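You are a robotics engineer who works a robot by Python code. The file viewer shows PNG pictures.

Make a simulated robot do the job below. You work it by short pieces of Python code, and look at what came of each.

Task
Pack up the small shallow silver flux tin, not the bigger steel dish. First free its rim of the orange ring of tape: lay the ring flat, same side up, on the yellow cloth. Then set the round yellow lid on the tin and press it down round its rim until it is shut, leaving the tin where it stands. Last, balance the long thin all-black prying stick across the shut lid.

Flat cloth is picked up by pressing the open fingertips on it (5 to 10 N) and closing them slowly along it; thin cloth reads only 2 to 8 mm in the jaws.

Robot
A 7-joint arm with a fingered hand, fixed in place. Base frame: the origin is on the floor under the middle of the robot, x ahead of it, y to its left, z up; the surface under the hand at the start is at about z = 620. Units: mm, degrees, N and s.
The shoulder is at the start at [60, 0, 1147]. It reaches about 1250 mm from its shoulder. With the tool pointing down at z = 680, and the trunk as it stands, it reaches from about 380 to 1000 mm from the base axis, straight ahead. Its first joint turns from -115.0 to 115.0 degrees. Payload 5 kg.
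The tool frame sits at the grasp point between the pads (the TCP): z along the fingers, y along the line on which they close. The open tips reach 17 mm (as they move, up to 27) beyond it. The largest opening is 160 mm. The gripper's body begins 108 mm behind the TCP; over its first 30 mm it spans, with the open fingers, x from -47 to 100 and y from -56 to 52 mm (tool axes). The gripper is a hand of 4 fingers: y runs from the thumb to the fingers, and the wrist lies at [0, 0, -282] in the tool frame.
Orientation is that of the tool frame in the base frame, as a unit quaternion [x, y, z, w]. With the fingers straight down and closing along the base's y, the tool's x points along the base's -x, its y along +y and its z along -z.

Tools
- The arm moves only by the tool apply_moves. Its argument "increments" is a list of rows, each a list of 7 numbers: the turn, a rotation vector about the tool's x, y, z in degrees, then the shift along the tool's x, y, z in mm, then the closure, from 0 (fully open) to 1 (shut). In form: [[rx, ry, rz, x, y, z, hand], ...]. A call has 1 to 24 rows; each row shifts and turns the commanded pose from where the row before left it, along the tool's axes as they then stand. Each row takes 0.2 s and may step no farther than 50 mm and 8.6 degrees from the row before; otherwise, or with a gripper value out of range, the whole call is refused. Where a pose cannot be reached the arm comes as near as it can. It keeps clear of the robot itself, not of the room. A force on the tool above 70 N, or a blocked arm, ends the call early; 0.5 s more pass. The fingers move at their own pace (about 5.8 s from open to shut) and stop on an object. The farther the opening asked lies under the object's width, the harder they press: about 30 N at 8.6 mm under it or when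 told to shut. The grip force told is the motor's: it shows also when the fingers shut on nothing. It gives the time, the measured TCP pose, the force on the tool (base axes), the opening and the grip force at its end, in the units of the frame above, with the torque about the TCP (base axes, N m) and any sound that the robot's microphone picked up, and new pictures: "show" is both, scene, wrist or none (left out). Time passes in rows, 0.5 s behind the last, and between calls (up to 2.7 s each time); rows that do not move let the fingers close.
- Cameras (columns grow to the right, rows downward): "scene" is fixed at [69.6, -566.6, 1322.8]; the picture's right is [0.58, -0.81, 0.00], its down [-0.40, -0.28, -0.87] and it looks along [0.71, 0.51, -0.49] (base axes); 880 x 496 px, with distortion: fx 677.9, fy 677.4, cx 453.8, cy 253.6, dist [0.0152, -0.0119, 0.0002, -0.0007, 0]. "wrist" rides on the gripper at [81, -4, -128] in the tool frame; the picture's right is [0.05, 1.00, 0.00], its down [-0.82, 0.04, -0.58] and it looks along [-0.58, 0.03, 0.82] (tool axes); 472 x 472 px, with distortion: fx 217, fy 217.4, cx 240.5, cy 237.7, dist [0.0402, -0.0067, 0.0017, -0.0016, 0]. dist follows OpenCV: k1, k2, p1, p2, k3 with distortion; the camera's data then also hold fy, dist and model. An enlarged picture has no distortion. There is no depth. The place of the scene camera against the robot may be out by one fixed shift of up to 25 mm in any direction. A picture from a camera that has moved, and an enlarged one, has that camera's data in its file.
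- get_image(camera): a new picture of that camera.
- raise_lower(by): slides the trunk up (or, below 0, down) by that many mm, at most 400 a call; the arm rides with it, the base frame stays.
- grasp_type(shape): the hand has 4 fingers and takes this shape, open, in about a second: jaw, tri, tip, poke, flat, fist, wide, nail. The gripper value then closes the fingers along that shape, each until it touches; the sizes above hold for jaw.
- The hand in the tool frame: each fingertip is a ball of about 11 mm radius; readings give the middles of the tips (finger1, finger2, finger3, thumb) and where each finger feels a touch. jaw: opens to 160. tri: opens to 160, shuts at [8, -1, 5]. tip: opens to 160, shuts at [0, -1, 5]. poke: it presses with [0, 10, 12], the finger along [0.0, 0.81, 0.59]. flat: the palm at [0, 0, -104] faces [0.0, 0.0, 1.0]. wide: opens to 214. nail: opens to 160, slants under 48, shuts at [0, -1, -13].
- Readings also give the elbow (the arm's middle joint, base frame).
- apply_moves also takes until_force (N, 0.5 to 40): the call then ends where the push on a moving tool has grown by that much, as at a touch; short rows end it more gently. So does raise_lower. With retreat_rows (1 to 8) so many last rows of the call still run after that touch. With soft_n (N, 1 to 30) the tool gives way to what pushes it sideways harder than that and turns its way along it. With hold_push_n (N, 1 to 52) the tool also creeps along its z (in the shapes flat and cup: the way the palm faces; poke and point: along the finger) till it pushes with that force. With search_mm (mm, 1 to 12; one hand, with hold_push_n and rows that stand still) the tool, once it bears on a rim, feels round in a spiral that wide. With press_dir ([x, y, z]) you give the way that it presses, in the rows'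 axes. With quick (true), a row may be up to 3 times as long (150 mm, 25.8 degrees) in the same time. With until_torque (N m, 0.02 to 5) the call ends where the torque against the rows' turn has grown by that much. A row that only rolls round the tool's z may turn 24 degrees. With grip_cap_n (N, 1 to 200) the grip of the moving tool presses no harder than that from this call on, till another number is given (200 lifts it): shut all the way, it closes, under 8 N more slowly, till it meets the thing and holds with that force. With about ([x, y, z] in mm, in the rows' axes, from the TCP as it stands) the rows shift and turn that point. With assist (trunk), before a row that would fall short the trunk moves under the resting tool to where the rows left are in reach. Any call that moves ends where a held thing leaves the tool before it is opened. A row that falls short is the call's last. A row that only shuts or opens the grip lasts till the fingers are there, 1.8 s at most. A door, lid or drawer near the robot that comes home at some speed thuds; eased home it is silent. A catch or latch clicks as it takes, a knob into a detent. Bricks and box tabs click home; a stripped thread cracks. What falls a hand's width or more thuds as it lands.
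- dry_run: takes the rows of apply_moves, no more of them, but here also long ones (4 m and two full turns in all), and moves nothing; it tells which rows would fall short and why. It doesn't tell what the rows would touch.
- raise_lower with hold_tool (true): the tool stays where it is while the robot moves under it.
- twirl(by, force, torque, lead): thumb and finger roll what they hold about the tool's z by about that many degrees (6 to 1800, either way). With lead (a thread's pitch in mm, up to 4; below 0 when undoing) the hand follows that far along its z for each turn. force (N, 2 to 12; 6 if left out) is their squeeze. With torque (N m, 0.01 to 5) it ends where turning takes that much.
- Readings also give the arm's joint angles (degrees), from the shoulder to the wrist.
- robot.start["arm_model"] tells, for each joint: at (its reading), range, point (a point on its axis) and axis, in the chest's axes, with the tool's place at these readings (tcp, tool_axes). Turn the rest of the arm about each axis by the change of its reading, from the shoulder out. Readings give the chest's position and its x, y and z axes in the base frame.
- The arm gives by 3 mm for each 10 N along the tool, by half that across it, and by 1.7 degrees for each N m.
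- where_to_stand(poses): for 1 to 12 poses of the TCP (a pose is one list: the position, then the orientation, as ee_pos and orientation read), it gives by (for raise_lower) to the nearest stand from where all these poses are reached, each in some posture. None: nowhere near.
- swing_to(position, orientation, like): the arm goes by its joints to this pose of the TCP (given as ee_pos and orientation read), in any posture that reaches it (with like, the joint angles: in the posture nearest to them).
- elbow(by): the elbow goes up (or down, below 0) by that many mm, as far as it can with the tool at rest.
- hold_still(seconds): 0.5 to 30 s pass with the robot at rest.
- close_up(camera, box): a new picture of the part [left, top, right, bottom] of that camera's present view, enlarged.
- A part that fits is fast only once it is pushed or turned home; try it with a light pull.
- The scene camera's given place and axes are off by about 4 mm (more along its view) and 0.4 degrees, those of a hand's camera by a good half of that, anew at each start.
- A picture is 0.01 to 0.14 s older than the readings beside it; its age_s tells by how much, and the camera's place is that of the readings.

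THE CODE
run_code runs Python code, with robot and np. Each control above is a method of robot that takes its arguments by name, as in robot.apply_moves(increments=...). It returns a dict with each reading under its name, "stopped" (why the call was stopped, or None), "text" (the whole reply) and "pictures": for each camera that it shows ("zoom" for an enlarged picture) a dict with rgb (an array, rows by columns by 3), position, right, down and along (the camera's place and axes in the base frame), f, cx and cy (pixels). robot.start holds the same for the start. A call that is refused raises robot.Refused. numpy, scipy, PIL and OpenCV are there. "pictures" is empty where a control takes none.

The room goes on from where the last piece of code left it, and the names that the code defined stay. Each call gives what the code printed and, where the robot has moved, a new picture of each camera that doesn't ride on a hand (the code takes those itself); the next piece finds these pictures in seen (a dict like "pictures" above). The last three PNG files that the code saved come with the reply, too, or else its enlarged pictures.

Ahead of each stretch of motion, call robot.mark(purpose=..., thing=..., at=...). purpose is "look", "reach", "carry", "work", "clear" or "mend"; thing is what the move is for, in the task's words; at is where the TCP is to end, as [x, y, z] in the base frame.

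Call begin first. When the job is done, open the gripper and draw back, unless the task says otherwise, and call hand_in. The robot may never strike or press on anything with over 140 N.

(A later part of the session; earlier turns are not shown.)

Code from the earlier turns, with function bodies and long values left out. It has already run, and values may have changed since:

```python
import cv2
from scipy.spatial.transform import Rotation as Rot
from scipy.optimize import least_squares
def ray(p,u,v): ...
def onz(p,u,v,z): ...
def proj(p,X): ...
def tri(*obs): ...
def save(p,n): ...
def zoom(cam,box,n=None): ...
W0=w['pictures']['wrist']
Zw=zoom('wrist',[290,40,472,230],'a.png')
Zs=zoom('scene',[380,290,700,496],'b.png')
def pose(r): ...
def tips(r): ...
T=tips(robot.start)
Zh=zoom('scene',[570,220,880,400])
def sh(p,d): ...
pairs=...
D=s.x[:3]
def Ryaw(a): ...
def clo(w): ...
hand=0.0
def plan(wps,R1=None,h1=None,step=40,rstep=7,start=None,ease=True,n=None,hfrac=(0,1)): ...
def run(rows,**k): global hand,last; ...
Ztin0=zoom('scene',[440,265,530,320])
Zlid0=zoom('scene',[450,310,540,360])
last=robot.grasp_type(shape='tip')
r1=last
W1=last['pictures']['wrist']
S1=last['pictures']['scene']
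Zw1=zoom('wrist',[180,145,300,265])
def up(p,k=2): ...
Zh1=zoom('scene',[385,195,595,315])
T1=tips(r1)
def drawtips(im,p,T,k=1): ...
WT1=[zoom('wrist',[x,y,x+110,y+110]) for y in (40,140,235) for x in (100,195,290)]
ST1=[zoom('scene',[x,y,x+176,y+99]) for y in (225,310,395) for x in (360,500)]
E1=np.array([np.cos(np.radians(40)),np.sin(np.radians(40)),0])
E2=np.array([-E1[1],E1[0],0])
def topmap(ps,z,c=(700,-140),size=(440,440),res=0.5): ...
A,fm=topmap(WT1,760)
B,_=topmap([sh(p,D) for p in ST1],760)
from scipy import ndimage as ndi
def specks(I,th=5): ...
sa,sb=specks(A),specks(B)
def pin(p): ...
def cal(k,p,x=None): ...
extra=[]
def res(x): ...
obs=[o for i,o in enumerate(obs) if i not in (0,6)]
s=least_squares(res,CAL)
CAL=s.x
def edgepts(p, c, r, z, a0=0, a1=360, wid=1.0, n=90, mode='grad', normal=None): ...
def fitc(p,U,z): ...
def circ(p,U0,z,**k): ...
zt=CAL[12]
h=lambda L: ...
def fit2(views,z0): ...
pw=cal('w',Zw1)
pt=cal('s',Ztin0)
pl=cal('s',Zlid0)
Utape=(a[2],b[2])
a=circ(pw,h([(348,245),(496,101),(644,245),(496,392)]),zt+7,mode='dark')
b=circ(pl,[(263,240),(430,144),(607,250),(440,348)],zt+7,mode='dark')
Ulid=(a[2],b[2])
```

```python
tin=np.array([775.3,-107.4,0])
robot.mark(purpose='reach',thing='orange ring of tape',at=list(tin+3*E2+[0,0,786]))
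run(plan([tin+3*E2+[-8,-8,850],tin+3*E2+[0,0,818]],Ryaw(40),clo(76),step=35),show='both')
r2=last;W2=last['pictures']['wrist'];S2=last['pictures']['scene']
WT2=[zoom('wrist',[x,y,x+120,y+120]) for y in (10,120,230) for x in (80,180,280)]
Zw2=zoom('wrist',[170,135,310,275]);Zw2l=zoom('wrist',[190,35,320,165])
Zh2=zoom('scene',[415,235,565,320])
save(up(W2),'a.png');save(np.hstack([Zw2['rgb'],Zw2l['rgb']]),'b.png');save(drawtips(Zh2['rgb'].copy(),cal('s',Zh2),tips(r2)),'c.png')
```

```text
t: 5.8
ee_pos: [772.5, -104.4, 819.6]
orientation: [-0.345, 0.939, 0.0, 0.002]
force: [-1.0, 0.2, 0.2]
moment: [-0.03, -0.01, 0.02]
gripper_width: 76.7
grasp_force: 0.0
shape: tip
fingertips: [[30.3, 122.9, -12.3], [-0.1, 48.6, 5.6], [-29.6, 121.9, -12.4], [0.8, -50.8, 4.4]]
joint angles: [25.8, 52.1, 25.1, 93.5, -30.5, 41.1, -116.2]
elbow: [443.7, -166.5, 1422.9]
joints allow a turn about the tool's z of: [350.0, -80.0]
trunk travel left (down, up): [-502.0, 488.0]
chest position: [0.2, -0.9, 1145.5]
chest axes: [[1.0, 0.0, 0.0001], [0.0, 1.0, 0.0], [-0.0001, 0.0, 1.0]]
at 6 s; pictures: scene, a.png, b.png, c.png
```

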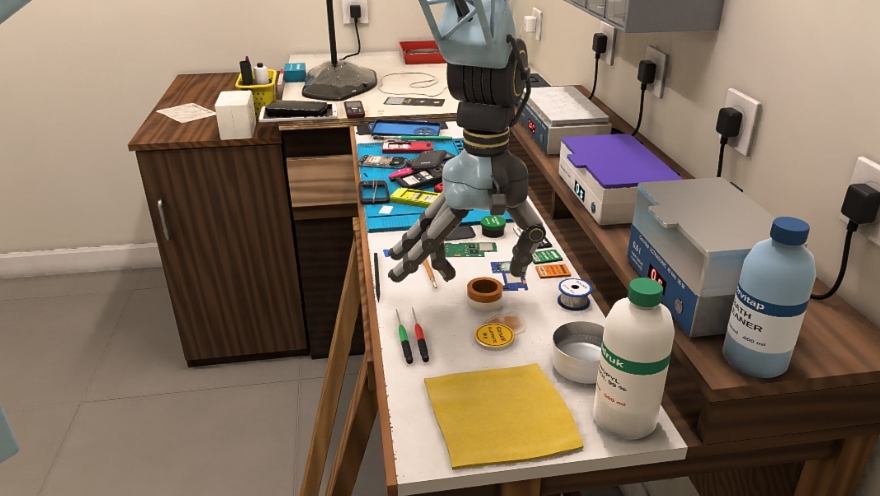

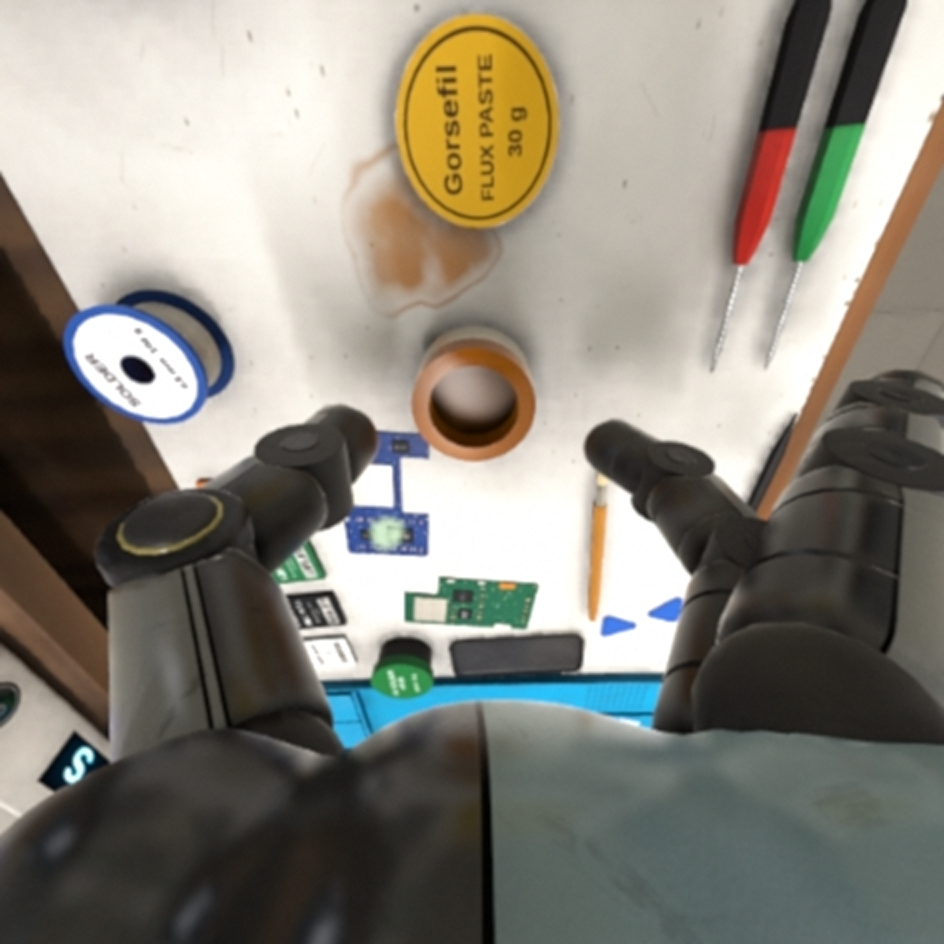

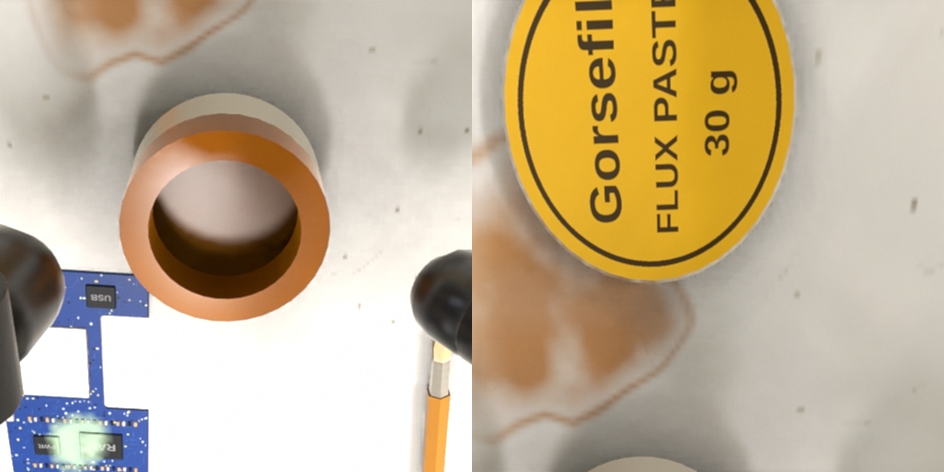

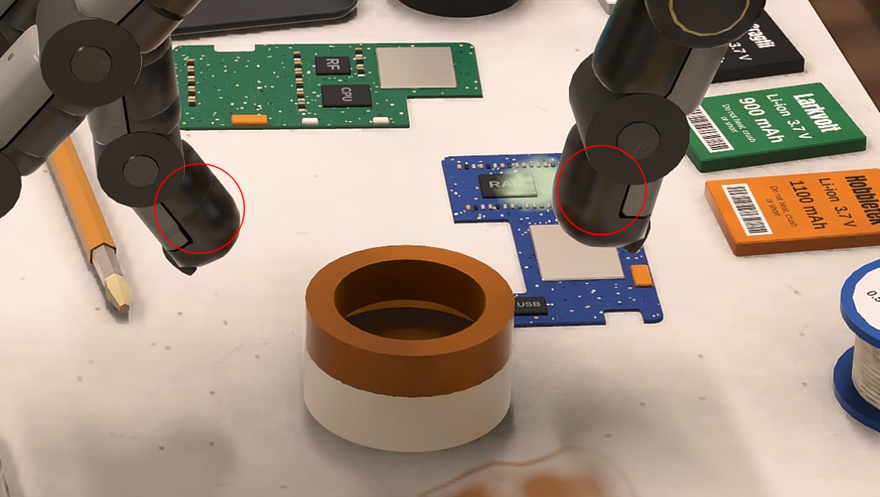

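```python
def addview(WT,W,tol=5):
    A2,fm=topmap([cal('w',p) for p in WT],CAL[12]);B2,_=topmap([cal('s',p) for p in ST1],CAL[12])
    sa,sb=specks(A2),specks(B2);M=[]
    for a in sa:
        d=np.linalg.norm(sb-a,axis=1);k=d.argmin()
        if d[k]<tol: M.append((a,sb[k]))
    M=np.array(M);H,inl=cv2.estimateAffine2D(M[:,0].astype('f4'),M[:,1].astype('f4'),ransacReprojThreshold=.8)
    M=M[inl[:,0]>0];print(len(M),(M[:,1]-M[:,0]).mean(0),H)
    return [(('w',pin(W),proj(cal('w',pin(W)),fm(*a))[0]),('s',pin(S1),proj(cal('s',pin(S1)),fm(*b))[0]),0,0.4) for a,b in M],A2
o2,A2=addview(WT2,W2,8);obs+=o2
s=least_squares(res,CAL);CAL=s.x;print(CAL,np.round(s.fun,1));print(np.sqrt(np.diag(np.linalg.inv(s.jac.T@s.jac))))
zt=CAL[12]
pw=cal('w',Zw1);pt=cal('s',Ztin0);pl=cal('s',Zlid0);pw2=cal('w',Zw2)
a=circ(pw2,[(120,225),(224,131),(329,225),(224,320)],zt+28);print(a[:2])
print('tape',fit2([(pw,Utape[0]),(pt,Utape[1]),(pw2,a[2])],zt+28))
b=circ(cal('w',Zw2l),[(49,100),(178,265),(307,100),(290,10),(70,10)],zt+7,mode='dark');print(b[:2])
print('lid',fit2([(pw,Ulid[0]),(pl,Ulid[1]),(cal('w',Zw2l),b[2])],zt+7))
Zf=zoom('wrist',[140,130,340,330])
save(drawtips(up(Zf),cal('w',Zf),tips(r2),2),'a.png');save(A2,'b.png')
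```

```text
24 [-3.67  0.22] [[ 0.99  0.    1.51]
 [-0.    0.99  4.55]]
[ -6.58  15.18 -13.6    0.16   0.59   0.05  -0.05  -3.02  -9.7   -0.44
  -0.35   0.45 762.62] [-0.8  0.1 -0.5  0.8 -1.  -0.2 -1.   0.  -0.9 -0.1 -0.4  0.6 -0.3 -0.1
 -0.7  0.5 -0.7  0.6 -0.1  0.1 -0.7  0.5 -0.8  0.7  0.2 -0.2 -0.4  0.6
 -0.4  0.6 -0.3  1.  -0.5  0.6  0.6  0.1  0.1  0.3 -0.2  0.1 -0.3  0.9
 -0.3  0.8 -0.   1.2 -0.7  0.8 -1.1  1.8 -0.6  1.4  0.3  0.5  0.3  0.4
  1.4 -1.1  0.   0.1  0.5 -0.5  0.1 -0.3  0.  -0.1  0.9 -0.7  0.1  0.1
  0.8 -1.3  0.6 -0.6  0.4 -0.4  0.5  0.2  0.2  0.   0.2 -0.1  0.1  0.4
 -0.4  0.6  0.3 -0.6  0.4  0.   0.3 -0.3  0.3 -0.4  0.4 -0.3  0.  -0.4
  0.2 -0.4  1.4  0.1 -0.6  0.1  0.9 -0.4 -0.8  0.  -1.2 -0.5 -0.4  1.
 -0.9  0.5  2.   0.2 -0.  -2.  -3.9 -2.6 -2.1  2.6]
[1.71 1.32 1.84 0.06 0.08 0.07 0.89 0.9  1.5  0.07 0.06 0.1  1.35]
(array([ 772.06, -112.77,   25.9 ]), 0.0445305879614466)
tape (array([ 771.96, -112.8 ,   25.89,  790.43]), 0.12043090483953023)
(array([ 704.57, -172.12,   23.63]), 0.01285513904016966)
lid (array([ 704.46, -172.1 ,   23.62,  769.59]), 0.08568513677327338)
at 6 s; pictures: a.png, b.png
```

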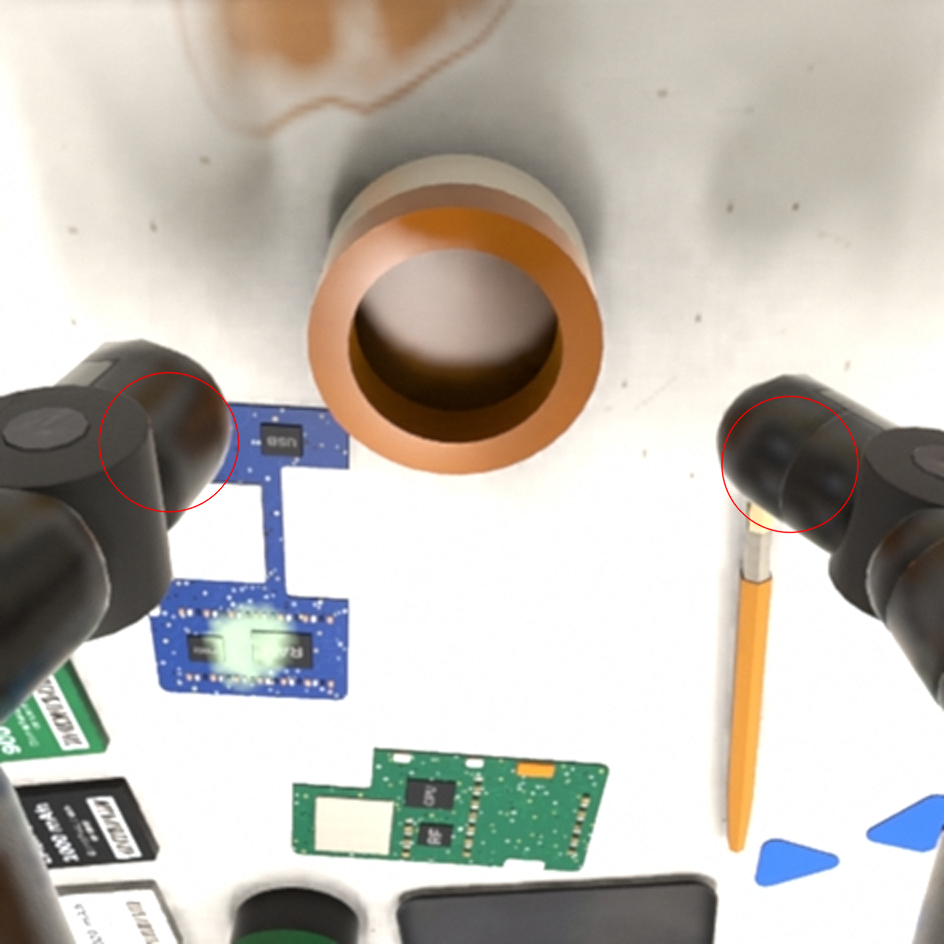

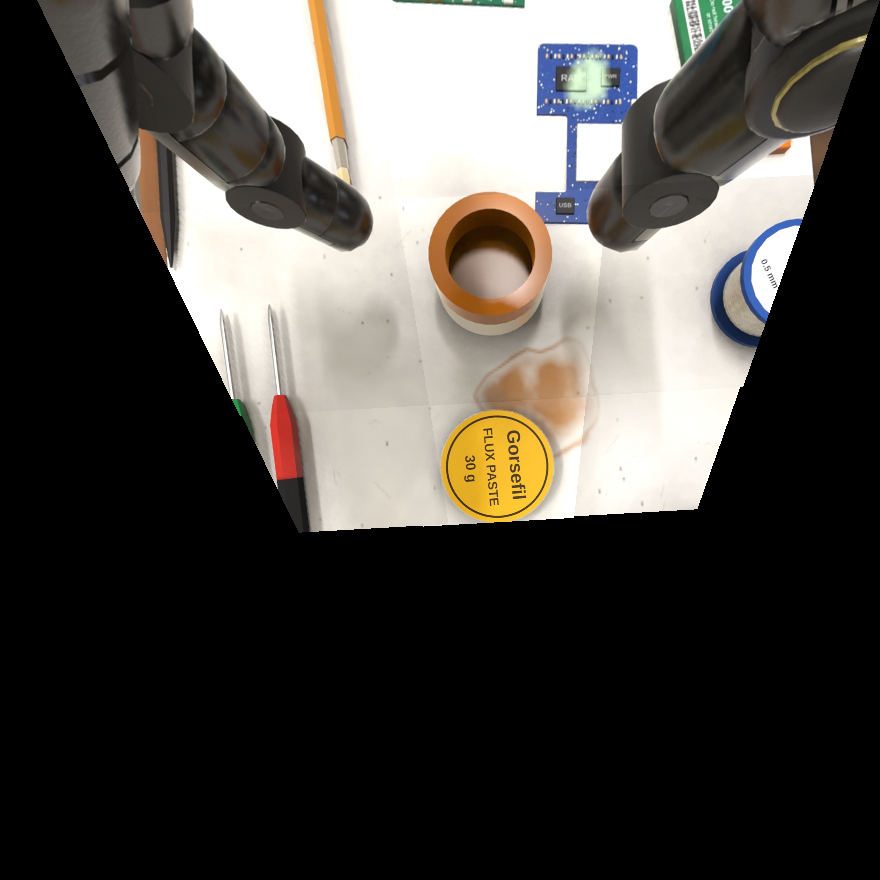

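```python
Zt_w=zoom('wrist',[115,185,205,275]);Zf_w=zoom('wrist',[280,185,370,275])
Zt_s=zoom('scene',[495,245,555,285]);Zf_s=zoom('scene',[415,245,475,285])
a=drawtips(Zt_w['rgb'].copy(),Zt_w,tips(r2));b=drawtips(Zf_w['rgb'].copy(),Zf_w,tips(r2))
save(np.hstack([a,b]),'a.png')
g=lambda I:(255*(I/255.)**.55).astype('u1')
save(np.vstack([g(Zt_s['rgb']),g(Zf_s['rgb'])]),'b.png')
for r_,W_ in((robot.start,W0),(r1,W1),(r2,W2)):
    P,R=pose(r_);print(R.inv().apply(W_['position']-P),np.round(R.inv().apply(W_['along']),4).tolist())
```

```text
[  81.5    -3.56 -128.69] [-0.5752, 0.0312, 0.8173]
[  81.96   -4.16 -128.01] [-0.5772, 0.0307, 0.816]
[  80.95   -5.53 -128.2 ] [-0.5752, 0.0285, 0.8175]
at 6 s; pictures: a.png, b.png
```

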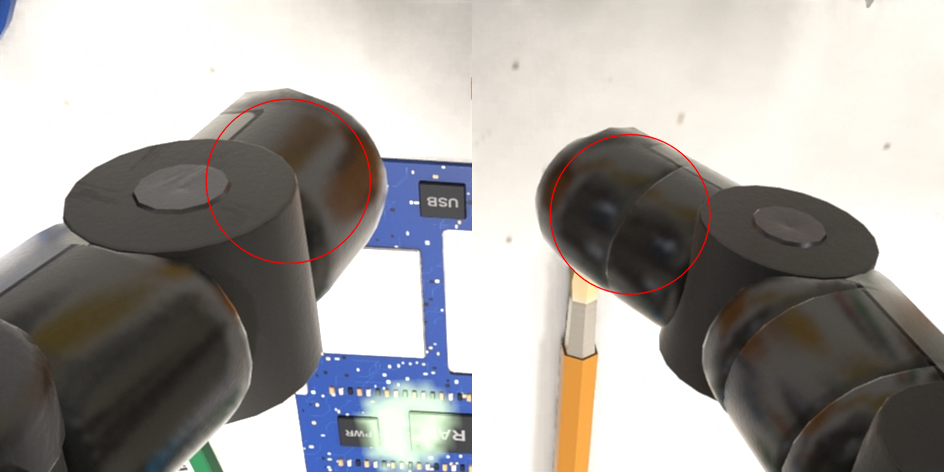

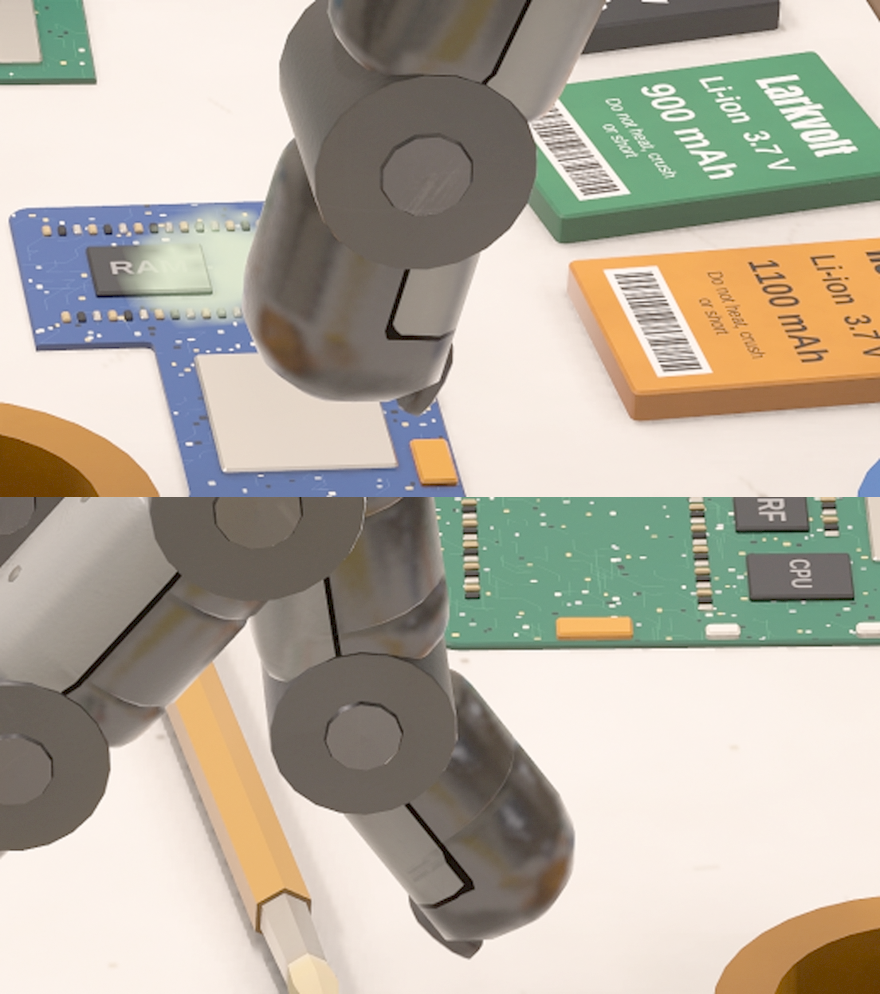

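```python
views=[W0,W1,W2]
def vid(p):
    for i,v in enumerate(views):
        if np.linalg.norm(v['position']-p['position'])<3: return i
    return None
def cal(k,p,x=None):
    x=CAL if x is None else x
    q=dict(p);M=np.stack([p['right'],p['down'],p['along']],1);o=0 if k=='s' else 6
    dp=x[0:3] if k=='s' else M@x[6:9];dr=x[o+3:o+6]
    if k=='w':
        i=vid(p)
        if i is not None and len(x)>=19+6*i: dp=dp+x[13+6*i:16+6*i];dr=dr+x[16+6*i:19+6*i]
    q['position']=p['position']+dp
    q['right'],q['down'],q['along']=(M@Rot.from_rotvec(np.radians(dr)).as_matrix()).T;return q
def miss(k,p,u,X,x):
    o,d=ray(cal(k,p,x),*u);v=X-o;return v-d*(v@d)
T2=tips(r2)
pobs=[('s',Zh,(116,250),T[0],2.5),('s',Zh1,(78,262),T1[0],2),('s',Zh1,(313,262),T1[1],2),('s',Zh1,(78,165),T1[2],2),('s',Zh1,(674,248),T1[3],2),
 ('w',Zt_w,(306,174),T2[3],1),('w',Zf_w,(142,204),T2[1],1),('s',Zt_s,(347,298),T2[3],1),('s',Zf_s,(474,341),T2[1],1)]
hubs=[((Zt_w,(181,186)),(Zt_s,(427,175))),((Zf_w,(318,227)),(Zf_s,(364,239)))]
def res(x):
    r=[]
    for a,b,h,sg in obs: r+=list((onz(cal(a[0],a[1],x),*a[2],x[12]+h)-onz(cal(b[0],b[1],x),*b[2],x[12]+h))[:2]/(sg if sg>1 else .25))
    for k,p,u,X,sg in pobs: r+=list(miss(k,p,u,X,x)/sg)
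    r+=list(x[:3]/15)+list(x[3:6]/.4)+list(x[6:9]/[2,2,4])+list(x[9:12]/.25)
    for i in range(len(views)): r+=list(x[13+6*i:16+6*i]/.7)+list(x[16+6*i:19+6*i]/.15)
    for e in extra: r+=list(e(x))
    return r
s=least_squares(res,np.r_[CAL[:13],np.zeros(18)]);CAL=s.x;print(CAL,np.round(s.fun,1));print(np.sqrt(np.diag(np.linalg.inv(s.jac.T@s.jac)))[:13])
zt=CAL[12]
pw=cal('w',Zw1);pt=cal('s',Ztin0);pl=cal('s',Zlid0);pw2=cal('w',Zw2)
a=circ(pw2,[(120,225),(224,131),(329,225),(224,320)],zt+28)
tp=fit2([(pw,Utape[0]),(pt,Utape[1]),(pw2,a[2])],zt+28);print('tape',tp)
b=circ(cal('w',Zw2l),[(49,100),(178,265),(307,100),(290,10),(70,10)],zt+7,mode='dark')
ld=fit2([(pw,Ulid[0]),(pl,Ulid[1]),(cal('w',Zw2l),b[2])],zt+7);print('lid',ld)
P,R=pose(r2)
for (p,u),(q,v) in hubs+[((Zt_w,(306,174)),(Zt_s,(347,298))),((Zf_w,(142,204)),(Zf_s,(474,341)))]:
    X,e=tri((cal('w',p),*u),(cal('s',q),*v));print(R.inv().apply(X-P),e)
print('tape in tool',R.inv().apply(np.r_[tp[0][:2],tp[0][3]]-P))
print([p['position'] for p in (W2,Zw2,Zt_w)])
```

```text
[ -0.8   11.08 -12.45   0.07   0.07  -0.17  -1.2    0.99  -5.99  -0.19
   0.19   0.14 760.75   0.08   0.17   0.13  -0.04   0.08   0.03   0.36
  -0.6    0.72  -0.03  -0.08  -0.    -0.21   0.3   -0.64   0.     0.07
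   0.02] [ 0.3  0.   0.1  0.3 -0.  -0.4 -0.2 -0.1 -0.1 -0.1  0.4  0.1  0.1 -0.
 -0.1 -0.1 -0.2  0.   0.3  0.  -0.2 -0.  -0.4  0.1  0.2 -0.2 -0.1  0.1
 -0.1  0.2  0.1  0.7 -0.2  0.   0.4  0.2 -0.  -0.1 -0.5 -0.5  0.4  0.1
  0.3  0.1  0.5  0.1  0.1 -0.1 -0.7  0.5 -0.2  0.2  0.2  0.4  0.1  0.2
  0.  -0.4 -0.3 -0.1  0.1 -0.1 -0.3 -0.2 -0.2 -0.2 -0.1 -0.3 -0.1  0.
 -0.3 -0.7 -0.1 -0.1 -0.1 -0.   0.6  0.3  0.   0.  -0.1  0.3 -0.   0.6
 -0.9  0.9  0.4 -0.3 -0.  -0.1  0.4  0.1  0.4  0.   0.1 -0.6 -0.  -0.2
  0.3  0.1 -0.1 -0.8 -0.6 -0.6  0.3 -0.4  1.2 -1.7 -0.  -0.5  0.3 -0.3
 -0.1  0.6  0.3  0.6 -0.4  0.4 -0.2  0.5  0.3 -0.3  0.5 -0.   0.4 -0.3
  0.2 -0.1  0.7 -0.8  0.2  0.2 -0.4 -0.6  0.5 -1.5 -0.8  0.8  0.6  0.1
  0.2  0.2 -0.3  0.5  0.2  0.5 -0.9  1.  -0.2 -0.5 -0.  -0.3  0.4 -0.9
  0.   0.4  0.2]
[2.98 2.53 2.07 0.05 0.14 0.09 0.76 0.78 1.36 0.13 0.12 0.15 1.13]
tape (array([ 774.91, -108.67,   25.92,  788.56]), 0.05160575464827488)
lid (array([ 707.77, -168.76,   23.69,  767.72]), 0.028891813288909773)
[ 12.64 -57.42 -18.51] [0.0, 0.0]
[ 10.35  62.33 -14.61] [0.2, 0.2]
[  1.1  -50.69   4.43] [0.7, 0.7]
[-0.45 48.68  6.4 ] [0.4, 0.4]
tape in tool [ 1.05 -4.77 31.04]
[array([ 713.9, -161.2,  947.5]), array([ 713.9, -161.2,  947.5]), array([ 713.9, -161.2,  947.5])]
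at 6 s; pictures: none, as the robot has not moved
```

```python
tin=np.array([774.9,-108.7,0]);lid=np.array([707.8,-168.8,0])
RG=Ryaw(40)*Rot.from_euler('x',-1.3,degrees=True)
G=tin+1.2*E2+[0,0,789]
robot.mark(purpose='reach',thing='orange ring of tape',at=list(G))
rows=plan([G],RG,clo(66),step=14)+[[0,0,0,0,0,0,clo(64)],[0,0,0,0,0,0,1.0]]
run(rows,grip_cap_n=8)
r3=last
Zw3=zoom('wrist',[160,140,320,300]);Zh3=zoom('scene',[435,255,535,315])
save(up(Zw3),'a.png');save(Zh3,'b.png');print(tips(last))
```

```text
t: 8.7
ee_pos: [771.9, -108.1, 788.9]
orientation: [-0.341, 0.94, 0.01, -0.004]
force: [-0.5, 0.4, 0.4]
mean force: [0.19, -0.01, -0.15]
moment: [0.03, 0.02, -0.02]
gripper_width: 46.1
grasp_force: 8.0
shape: tip
fingertips: [[30.1, 107.2, -1.8], [-0.3, 33.4, 6.1], [-29.9, 106.8, -1.9], [-0.5, -35.2, 3.6]]
touch: [-, [-0.7, 24.5, 6.3], -, [1.4, -25.4, 4.1]]
joint angles: [26.0, 55.3, 24.8, 91.9, -30.5, 40.7, -116.8]
elbow: [457.9, -175.2, 1398.6]
joints allow a turn about the tool's z of: [350.0, -70.0]
trunk travel left (down, up): [-502.0, 488.0]
chest position: [0.4, -0.9, 1145.5]
chest axes: [[1.0, 0.0, -0.0001], [0.0, 1.0, 0.0], [0.0001, 0.0, 1.0]]
[[ 680.11  -45.18  793.03]
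 [ 750.63  -82.18  783.52]
 [ 726.41   -7.02  793.08]
 [ 794.8  -134.73  784.54]]
at 9 s; pictures: scene, a.png, b.png
```

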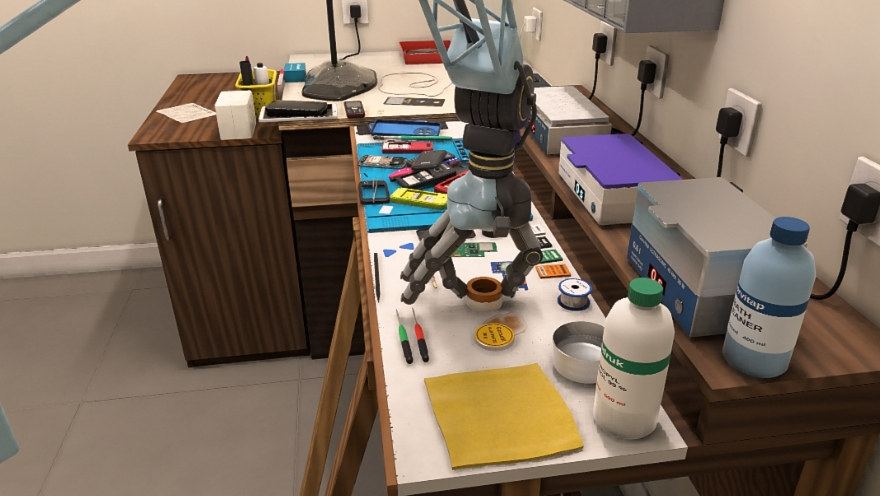

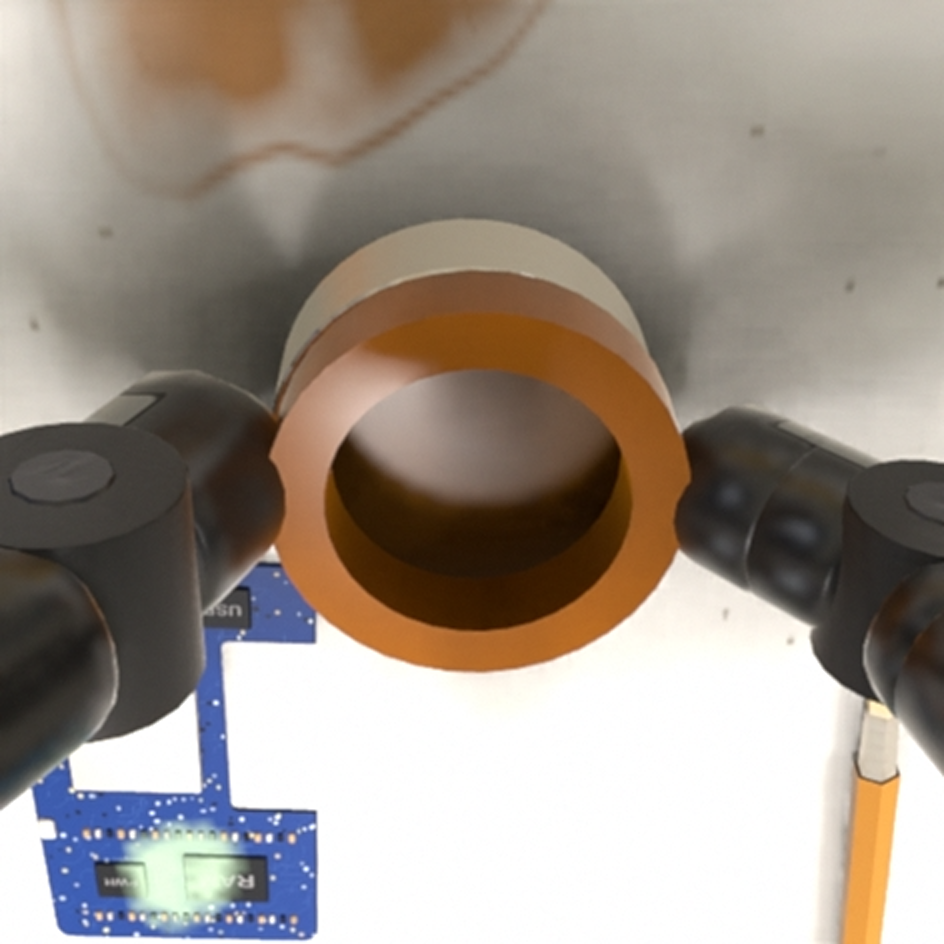

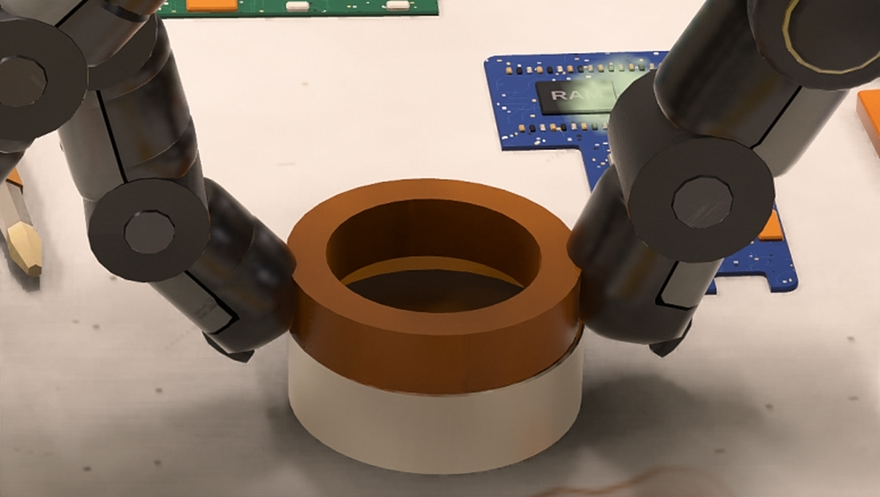

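```python
cl=np.array([onz(cal('s',Zs),*a,zt+4) for a in [(229,428),(545,377),(433,177),(160,213)]]);C=cl.mean(0);C[2]=0;print(cl,C)
print([tri((cal('s',Zs),*a),(cal('w',Zw),*b)) for a,b,_ in pairs[:3]])
P,_=pose(last)
robot.mark(purpose='carry',thing='orange ring of tape',at=list(C+[0,0,777]))
run(plan([P+[0,0,45],C+[0,0,830],C+[0,0,786]],RG,step=30),show='both')
r4=last;W4=last['pictures']['wrist']
Ztin1=zoom('scene',[440,265,530,320]);Zh4=zoom('scene',[400,340,600,480])
save(Ztin1,'a.png');save(Zh4,'b.png');save(up(W4),'c.png')
```

```text
[[ 486.77 -257.76  764.75]
 [ 594.75 -356.22  764.75]
 [ 690.94 -244.14  764.75]
 [ 583.43 -145.    764.75]] [ 588.97 -250.78    0.  ]
[(array([ 484.97, -259.17,  767.  ]), [0.2, 0.2]), (array([ 592.81, -357.11,  766.72]), [0.2, 0.2]), (array([ 580.84, -147.18,  767.33]), [0.2, 0.2])]
t: 11.8
ee_pos: [589.3, -252.2, 787.1]
orientation: [-0.341, 0.94, 0.01, -0.008]
force: [-0.1, 0.8, 0.9]
moment: [-0.03, -0.02, 0.04]
gripper_width: 46.4
grasp_force: 7.7
shape: tip
fingertips: [[30.4, 99.9, 2.9], [-0.3, 33.4, 6.1], [-29.7, 100.0, 3.3], [0.2, -35.2, 4.0]]
touch: [-, [-1.2, 25.2, 6.4], -, [1.1, -25.5, 4.3]]
joint angles: [43.4, 46.3, 22.1, 113.6, -34.8, 28.2, -125.7]
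elbow: [356.9, -256.6, 1464.6]
joints allow a turn about the tool's z of: [360.0, -70.0]
trunk travel left (down, up): [-502.0, 488.0]
chest position: [0.4, -0.9, 1145.5]
chest axes: [[1.0, -0.0001, -0.0001], [0.0001, 1.0, 0.0], [0.0001, 0.0, 1.0]]
at 12 s; pictures: scene, a.png, b.png, c.png
```

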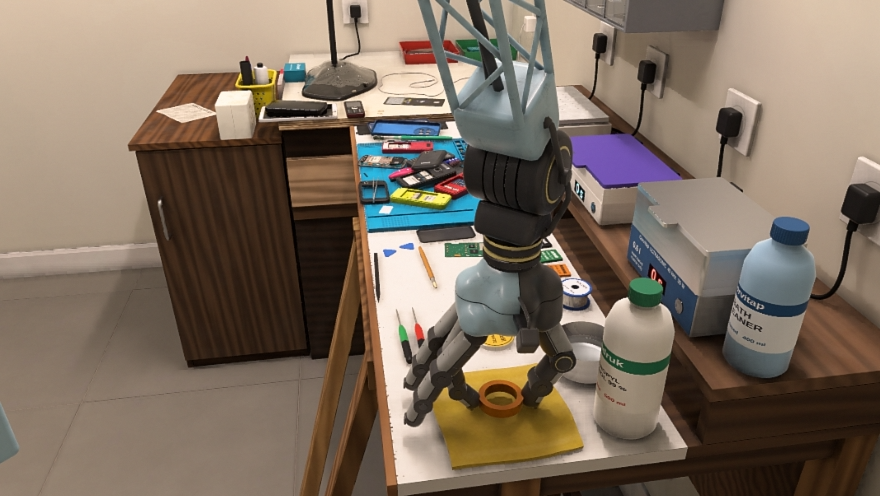

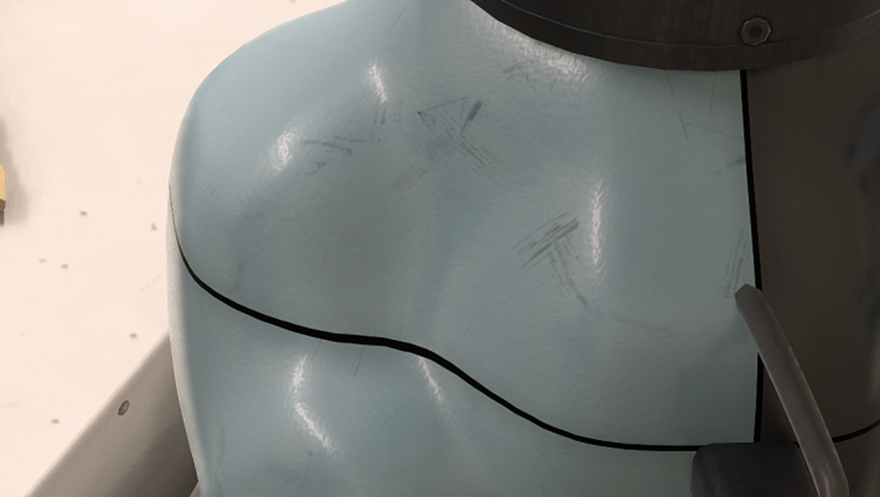

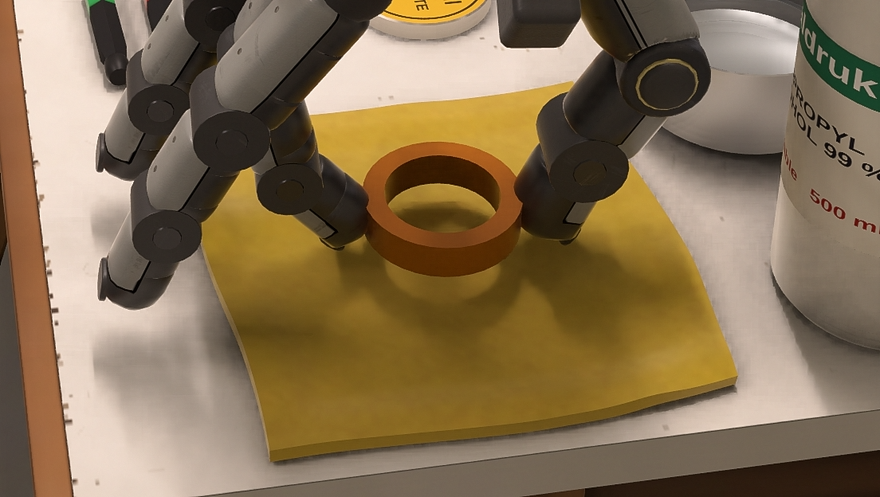

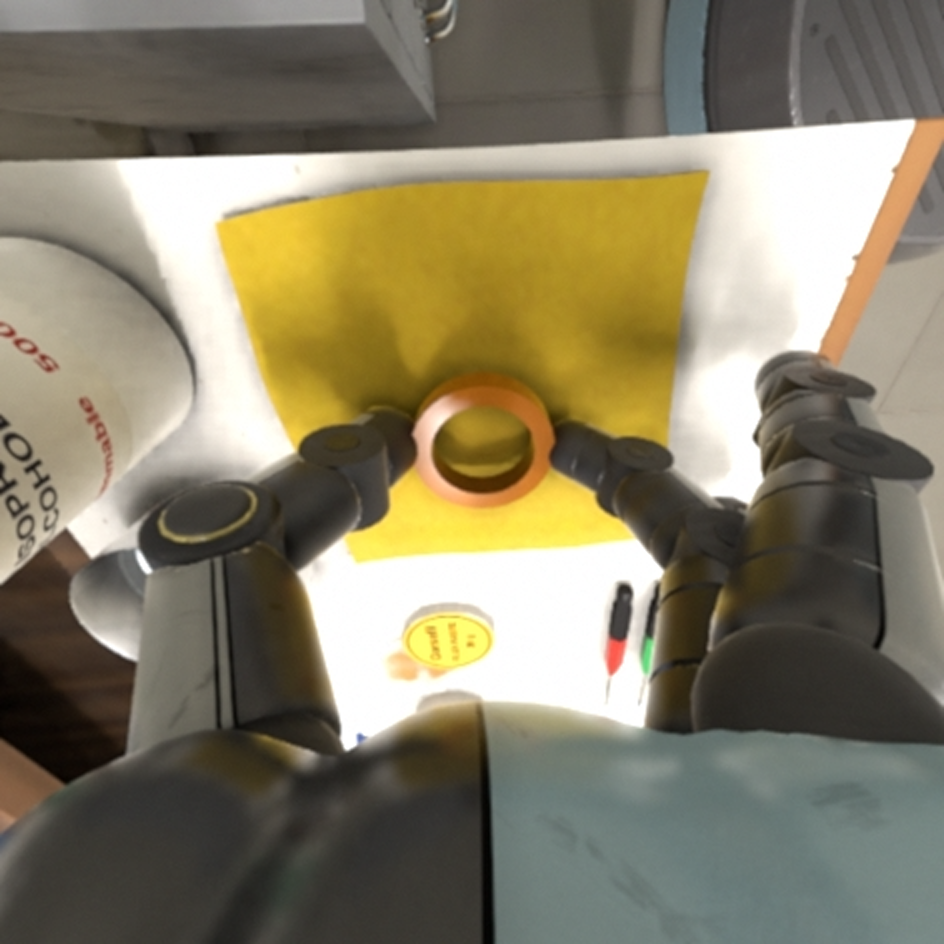

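```python
def brow(d,h=None,R=None):
    R=pose(last)[1] if R is None else R
    return [0.,0.,0.,*[float(a) for a in R.inv().apply(d)],float(hand if h is None else h)]
robot.mark(purpose='carry',thing='orange ring of tape',at=list(C+[0,0,780]))
run([brow([0,0,-1.5],clo(40),RG) for _ in range(7)],until_force=2.5)
r5=last
Zh5=zoom('scene',[400,360,580,460],'a.png');print(tips(last))
```

```text
t: 13.5
ee_pos: [590.4, -251.5, 780.8]
orientation: [-0.341, 0.94, 0.009, -0.006]
force: [0.1, 0.4, 1.6]
moment: [-0.07, -0.02, -0.02]
gripper_width: 46.7
grasp_force: 8.2
shape: tip
fingertips: [[30.4, 99.9, 2.9], [-0.3, 33.4, 6.1], [-29.7, 100.0, 3.3], [0.2, -35.2, 4.0]]
touch: [-, [-0.8, 25.2, 6.6], -, [1.2, -24.3, 4.3]]
joint angles: [42.9, 46.8, 21.7, 113.6, -35.2, 27.5, -125.3]
elbow: [358.7, -253.2, 1459.1]
joints allow a turn about the tool's z of: [360.0, -70.0]
trunk travel left (down, up): [-502.0, 488.0]
chest position: [0.4, -1.0, 1145.4]
chest axes: [[1.0, 0.0, -0.0001], [0.0, 1.0, 0.0001], [0.0001, -0.0001, 1.0]]
stopped in row 6: the force on the tool changed by as much as was asked; the commanded pose now lies on the row's line, as far along as the tool got
[[ 502.99 -194.3   780.16]
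 [ 569.12 -225.6   775.4 ]
 [ 549.04 -155.69  779.45]
 [ 612.74 -278.59  776.06]]
at 14 s; pictures: scene, a.png
```

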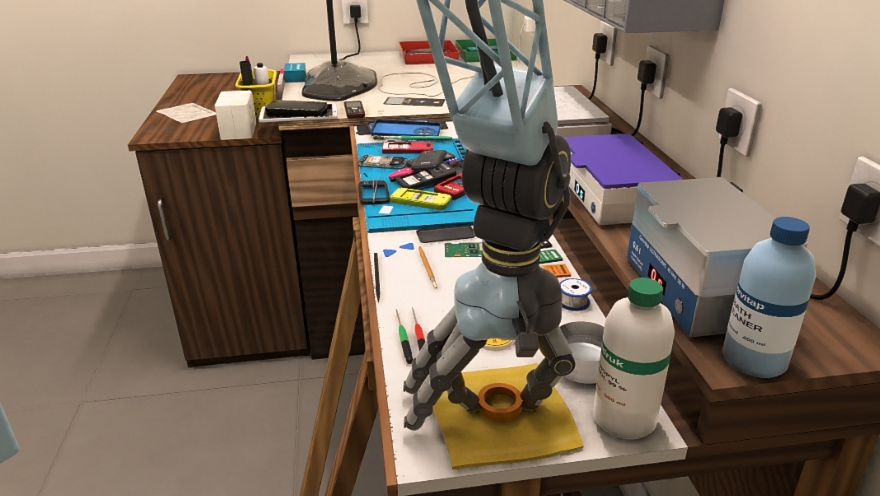

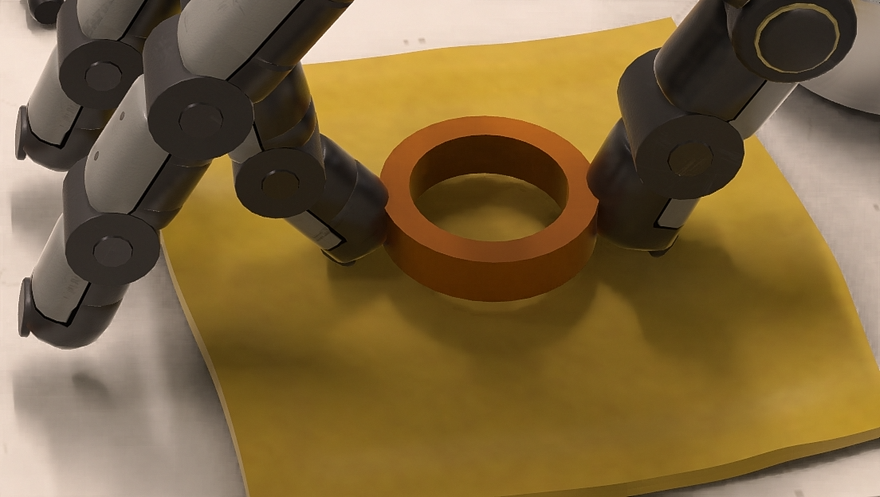

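```python
P,R=pose(last)
robot.mark(purpose='clear',thing='orange ring of tape',at=list(P))
run([[0,0,0,0,0,0,clo(64)]])
YAW=-8
RL=Ryaw(YAW)*Rot.from_euler('x',-1.0,degrees=True);EY=Ryaw(YAW).apply([0,1,0])
G=lid+1.0*EY
robot.mark(purpose='reach',thing='round yellow lid',at=list(G+[0,0,776]))
P,R=pose(last)
run(plan([P+[0,0,55],G+[-15,-10,836],G+[0,0,796]],RL,clo(70),step=26),show='both')
r6=last;W6=last['pictures']['wrist']
WT6=[zoom('wrist',[x,y,x+120,y+120]) for y in (30,130,230) for x in (80,180,280)]
Zw6=zoom('wrist',[165,110,315,260]);Zh6=zoom('scene',[420,265,570,360]);Zc6=zoom('scene',[400,360,580,460])
save(up(W6),'a.png');save(Zh6,'b.png');save(Zc6,'c.png');print(tips(last))
```

```text
t: 14.9
ee_pos: [590.9, -251.1, 781.9]
orientation: [-0.342, 0.94, 0.009, -0.008]
force: [-0.6, 0.5, 1.3]
mean force: [-0.07, 0.37, 1.63]
moment: [0.0, -0.04, 0.01]
gripper_width: 65.6
grasp_force: 8.6
shape: tip
fingertips: [[29.9, 120.8, -11.7], [-0.2, 41.3, 6.2], [-29.7, 125.2, -15.3], [-0.1, -46.2, 3.6]]
joint angles: [42.9, 46.8, 21.7, 113.5, -35.1, 27.6, -125.2]
elbow: [360.7, -256.8, 1460.8]
joints allow a turn about the tool's z of: [360.0, -70.0]
trunk travel left (down, up): [-502.0, 488.0]
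chest position: [0.3, -1.0, 1145.5]
chest axes: [[1.0, 0.0, 0.0], [0.0, 1.0, 0.0], [0.0, 0.0, 1.0]]
t: 18.0
ee_pos: [707.6, -167.3, 795.5]
orientation: [0.071, 0.997, 0.01, 0.003]
force: [0.2, 0.0, 0.9]
moment: [-0.01, 0.04, -0.02]
gripper_width: 68.2
grasp_force: 0.1
shape: tip
fingertips: [[29.9, 122.3, -13.4], [-0.2, 44.9, 6.0], [-29.2, 122.7, -12.7], [-0.1, -46.2, 3.6]]
joint angles: [25.3, 48.4, 13.7, 102.1, -17.4, 31.5, -82.9]
elbow: [427.2, -163.8, 1444.8]
joints allow a turn about the tool's z of: [320.0, -120.0]
trunk travel left (down, up): [-502.0, 488.0]
chest position: [0.4, -1.0, 1145.5]
chest axes: [[1.0, 0.0, -0.0001], [0.0, 1.0, 0.0], [0.0001, 0.0, 1.0]]
[[ 695.22  -42.28  811.25]
 [ 714.2  -122.77  790.42]
 [ 753.79  -50.25  810.83]
 [ 701.18 -212.97  790.96]]
at 18 s; pictures: scene, a.png, b.png, c.png
```

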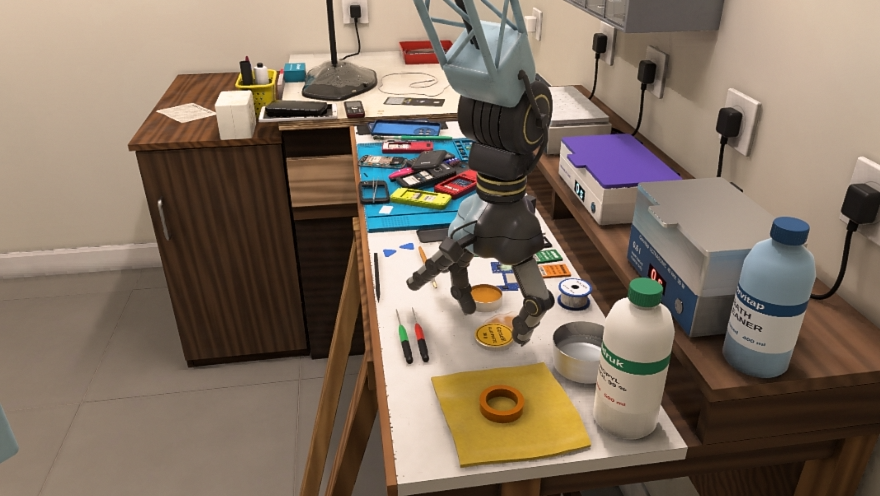

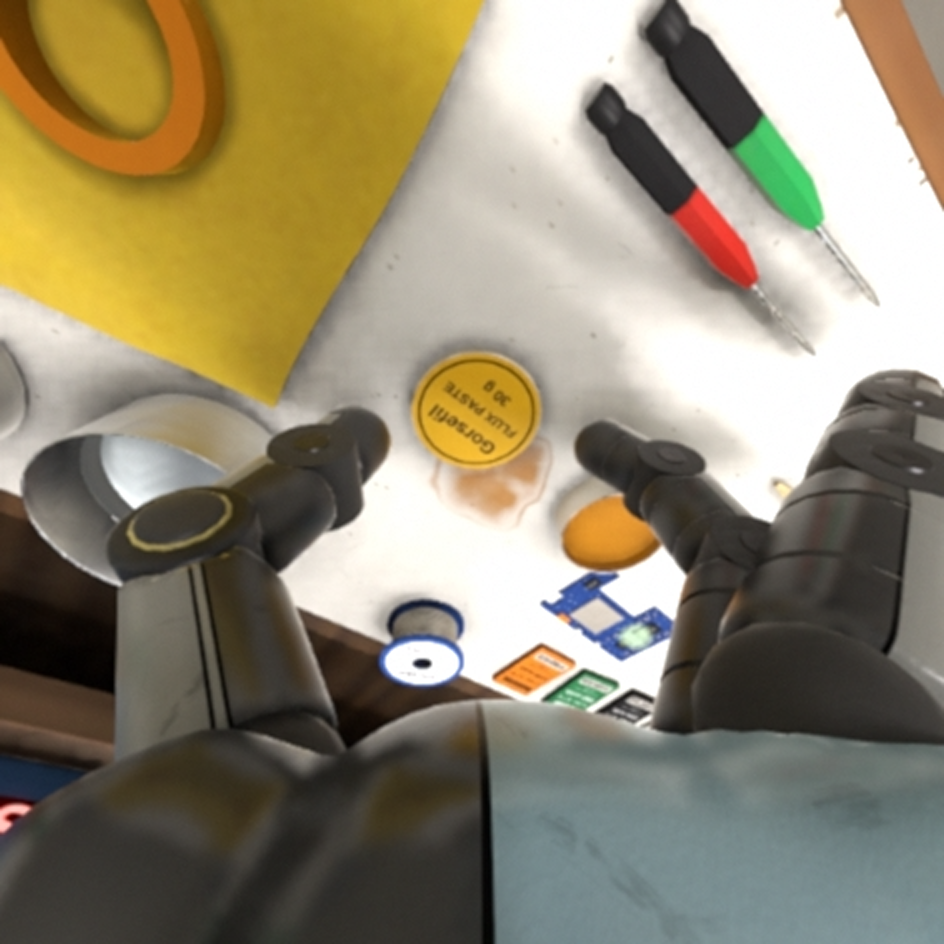

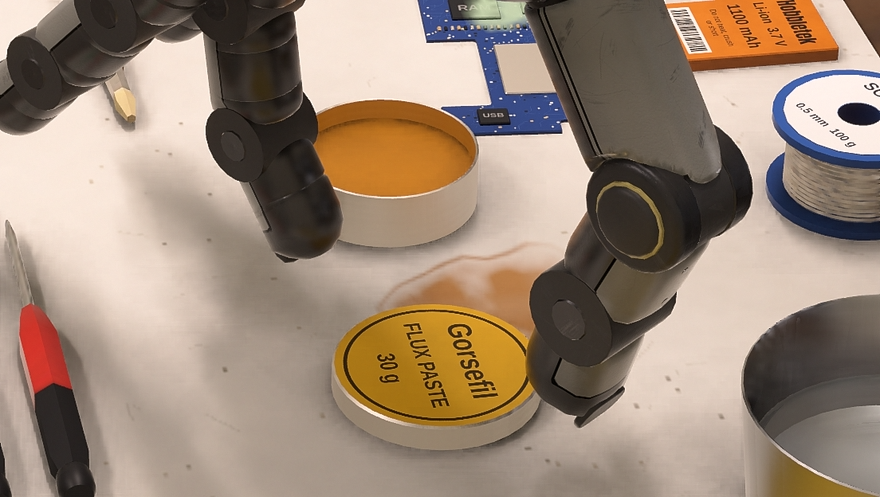

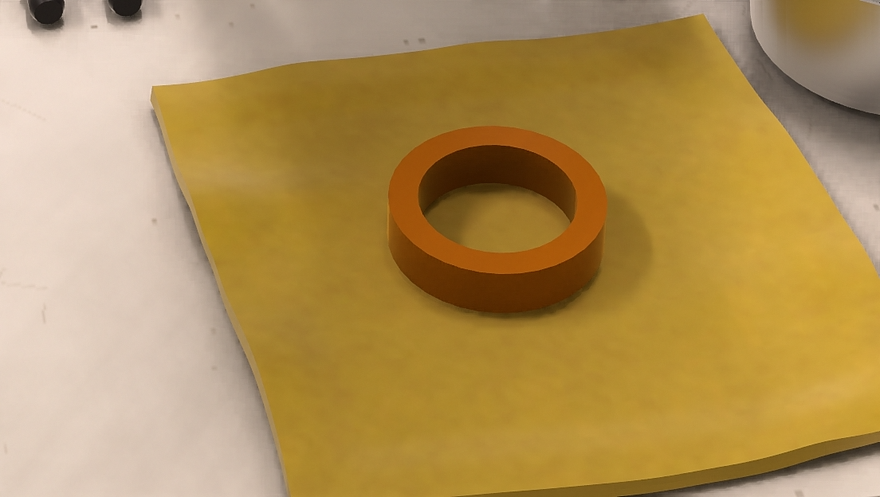

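```python
def refit():
    global CAL,zt
    s=least_squares(res,np.r_[CAL,np.zeros(13+6*len(views)-len(CAL))]);CAL=s.x;zt=CAL[12]
    print(CAL[:13],'\n',CAL[13:].reshape(-1,6),'max',abs(s.fun).max())
o6,A6=addview(WT6,W6,8);obs+=o6;views.append(W6);refit()
def ring(p,c,r,z,**k):
    U=edgepts(p,c,r,z,**k);x,e=fitc(p,U,z)
    k['wid']=.6;U=edgepts(p,x[:2],x[2],z,**k);x,e=fitc(p,U,z);return x,e,U
def drawc(im,p,c,r,z,col=(255,0,0),k=1,R=None):
    a=np.linspace(0,2*np.pi,60);X=np.c_[r*np.cos(a),r*np.sin(a),0*a]
    if R is not None: X=R.apply(X)
    for u in proj(p,X+[c[0],c[1],z]): cv2.circle(im,tuple(int(round(((b+.5)*k-.5)*16)) for b in u),16,col,-1,cv2.LINE_AA,4)
    return im
a=ring(cal('w',Zw6),lid,23.7,zt+7,mode='dark',wid=2);b=ring(cal('s',Zh6),lid,23.7,zt+7,mode='dark',wid=1.5);print(a[:2],b[:2])
print(fit2([(cal('w',Zw6),a[2]),(cal('s',Zh6),b[2])],zt+7))
Ztin6=zoom('scene',[440,265,530,320]);Ztw6=zoom('wrist',[260,215,350,305])
print('tape was',fit2([(cal('w',Zw1),Utape[0]),(cal('s',Ztin0),Utape[1])],zt+28))
im=Ztin6['rgb'].copy();im2=up(Ztw6)
for z_ in (zt,zt+16): drawc(im,cal('s',Ztin6),tin,26,z_);drawc(im2,cal('w',Ztw6),tin,26,z_,k=2)
save(im,'a.png');save(im2,'b.png');save(A6,'c.png')
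```

```text
26 [-0.27 -1.65] [[ 1.    0.   -0.63]
 [ 0.    1.   -2.68]]
[ -1.28  11.15 -11.88   0.05   0.09  -0.16  -0.97   1.28  -6.26  -0.12
   0.19   0.16 760.88] 
 [[ 0.07  0.13  0.11 -0.04  0.07  0.02]
 [ 0.32 -0.74  0.69 -0.04 -0.08  0.  ]
 [-0.24  0.12 -0.77 -0.    0.07  0.03]
 [ 0.33  0.23  0.23  0.03  0.02  0.01]] max 1.7317904767488983
(array([ 707.36, -168.8 ,   23.68]), 0.01731278178639606) (array([ 707.52, -168.76,   23.69]), 0.023526312300969465)
(array([ 707.33, -168.82,   23.67,  768.01]), 0.038685493528685555)
tape was (array([ 774.5 , -108.84,   25.91,  788.78]), 0.053460941192312816)
at 18 s; pictures: a.png, b.png, c.png
```

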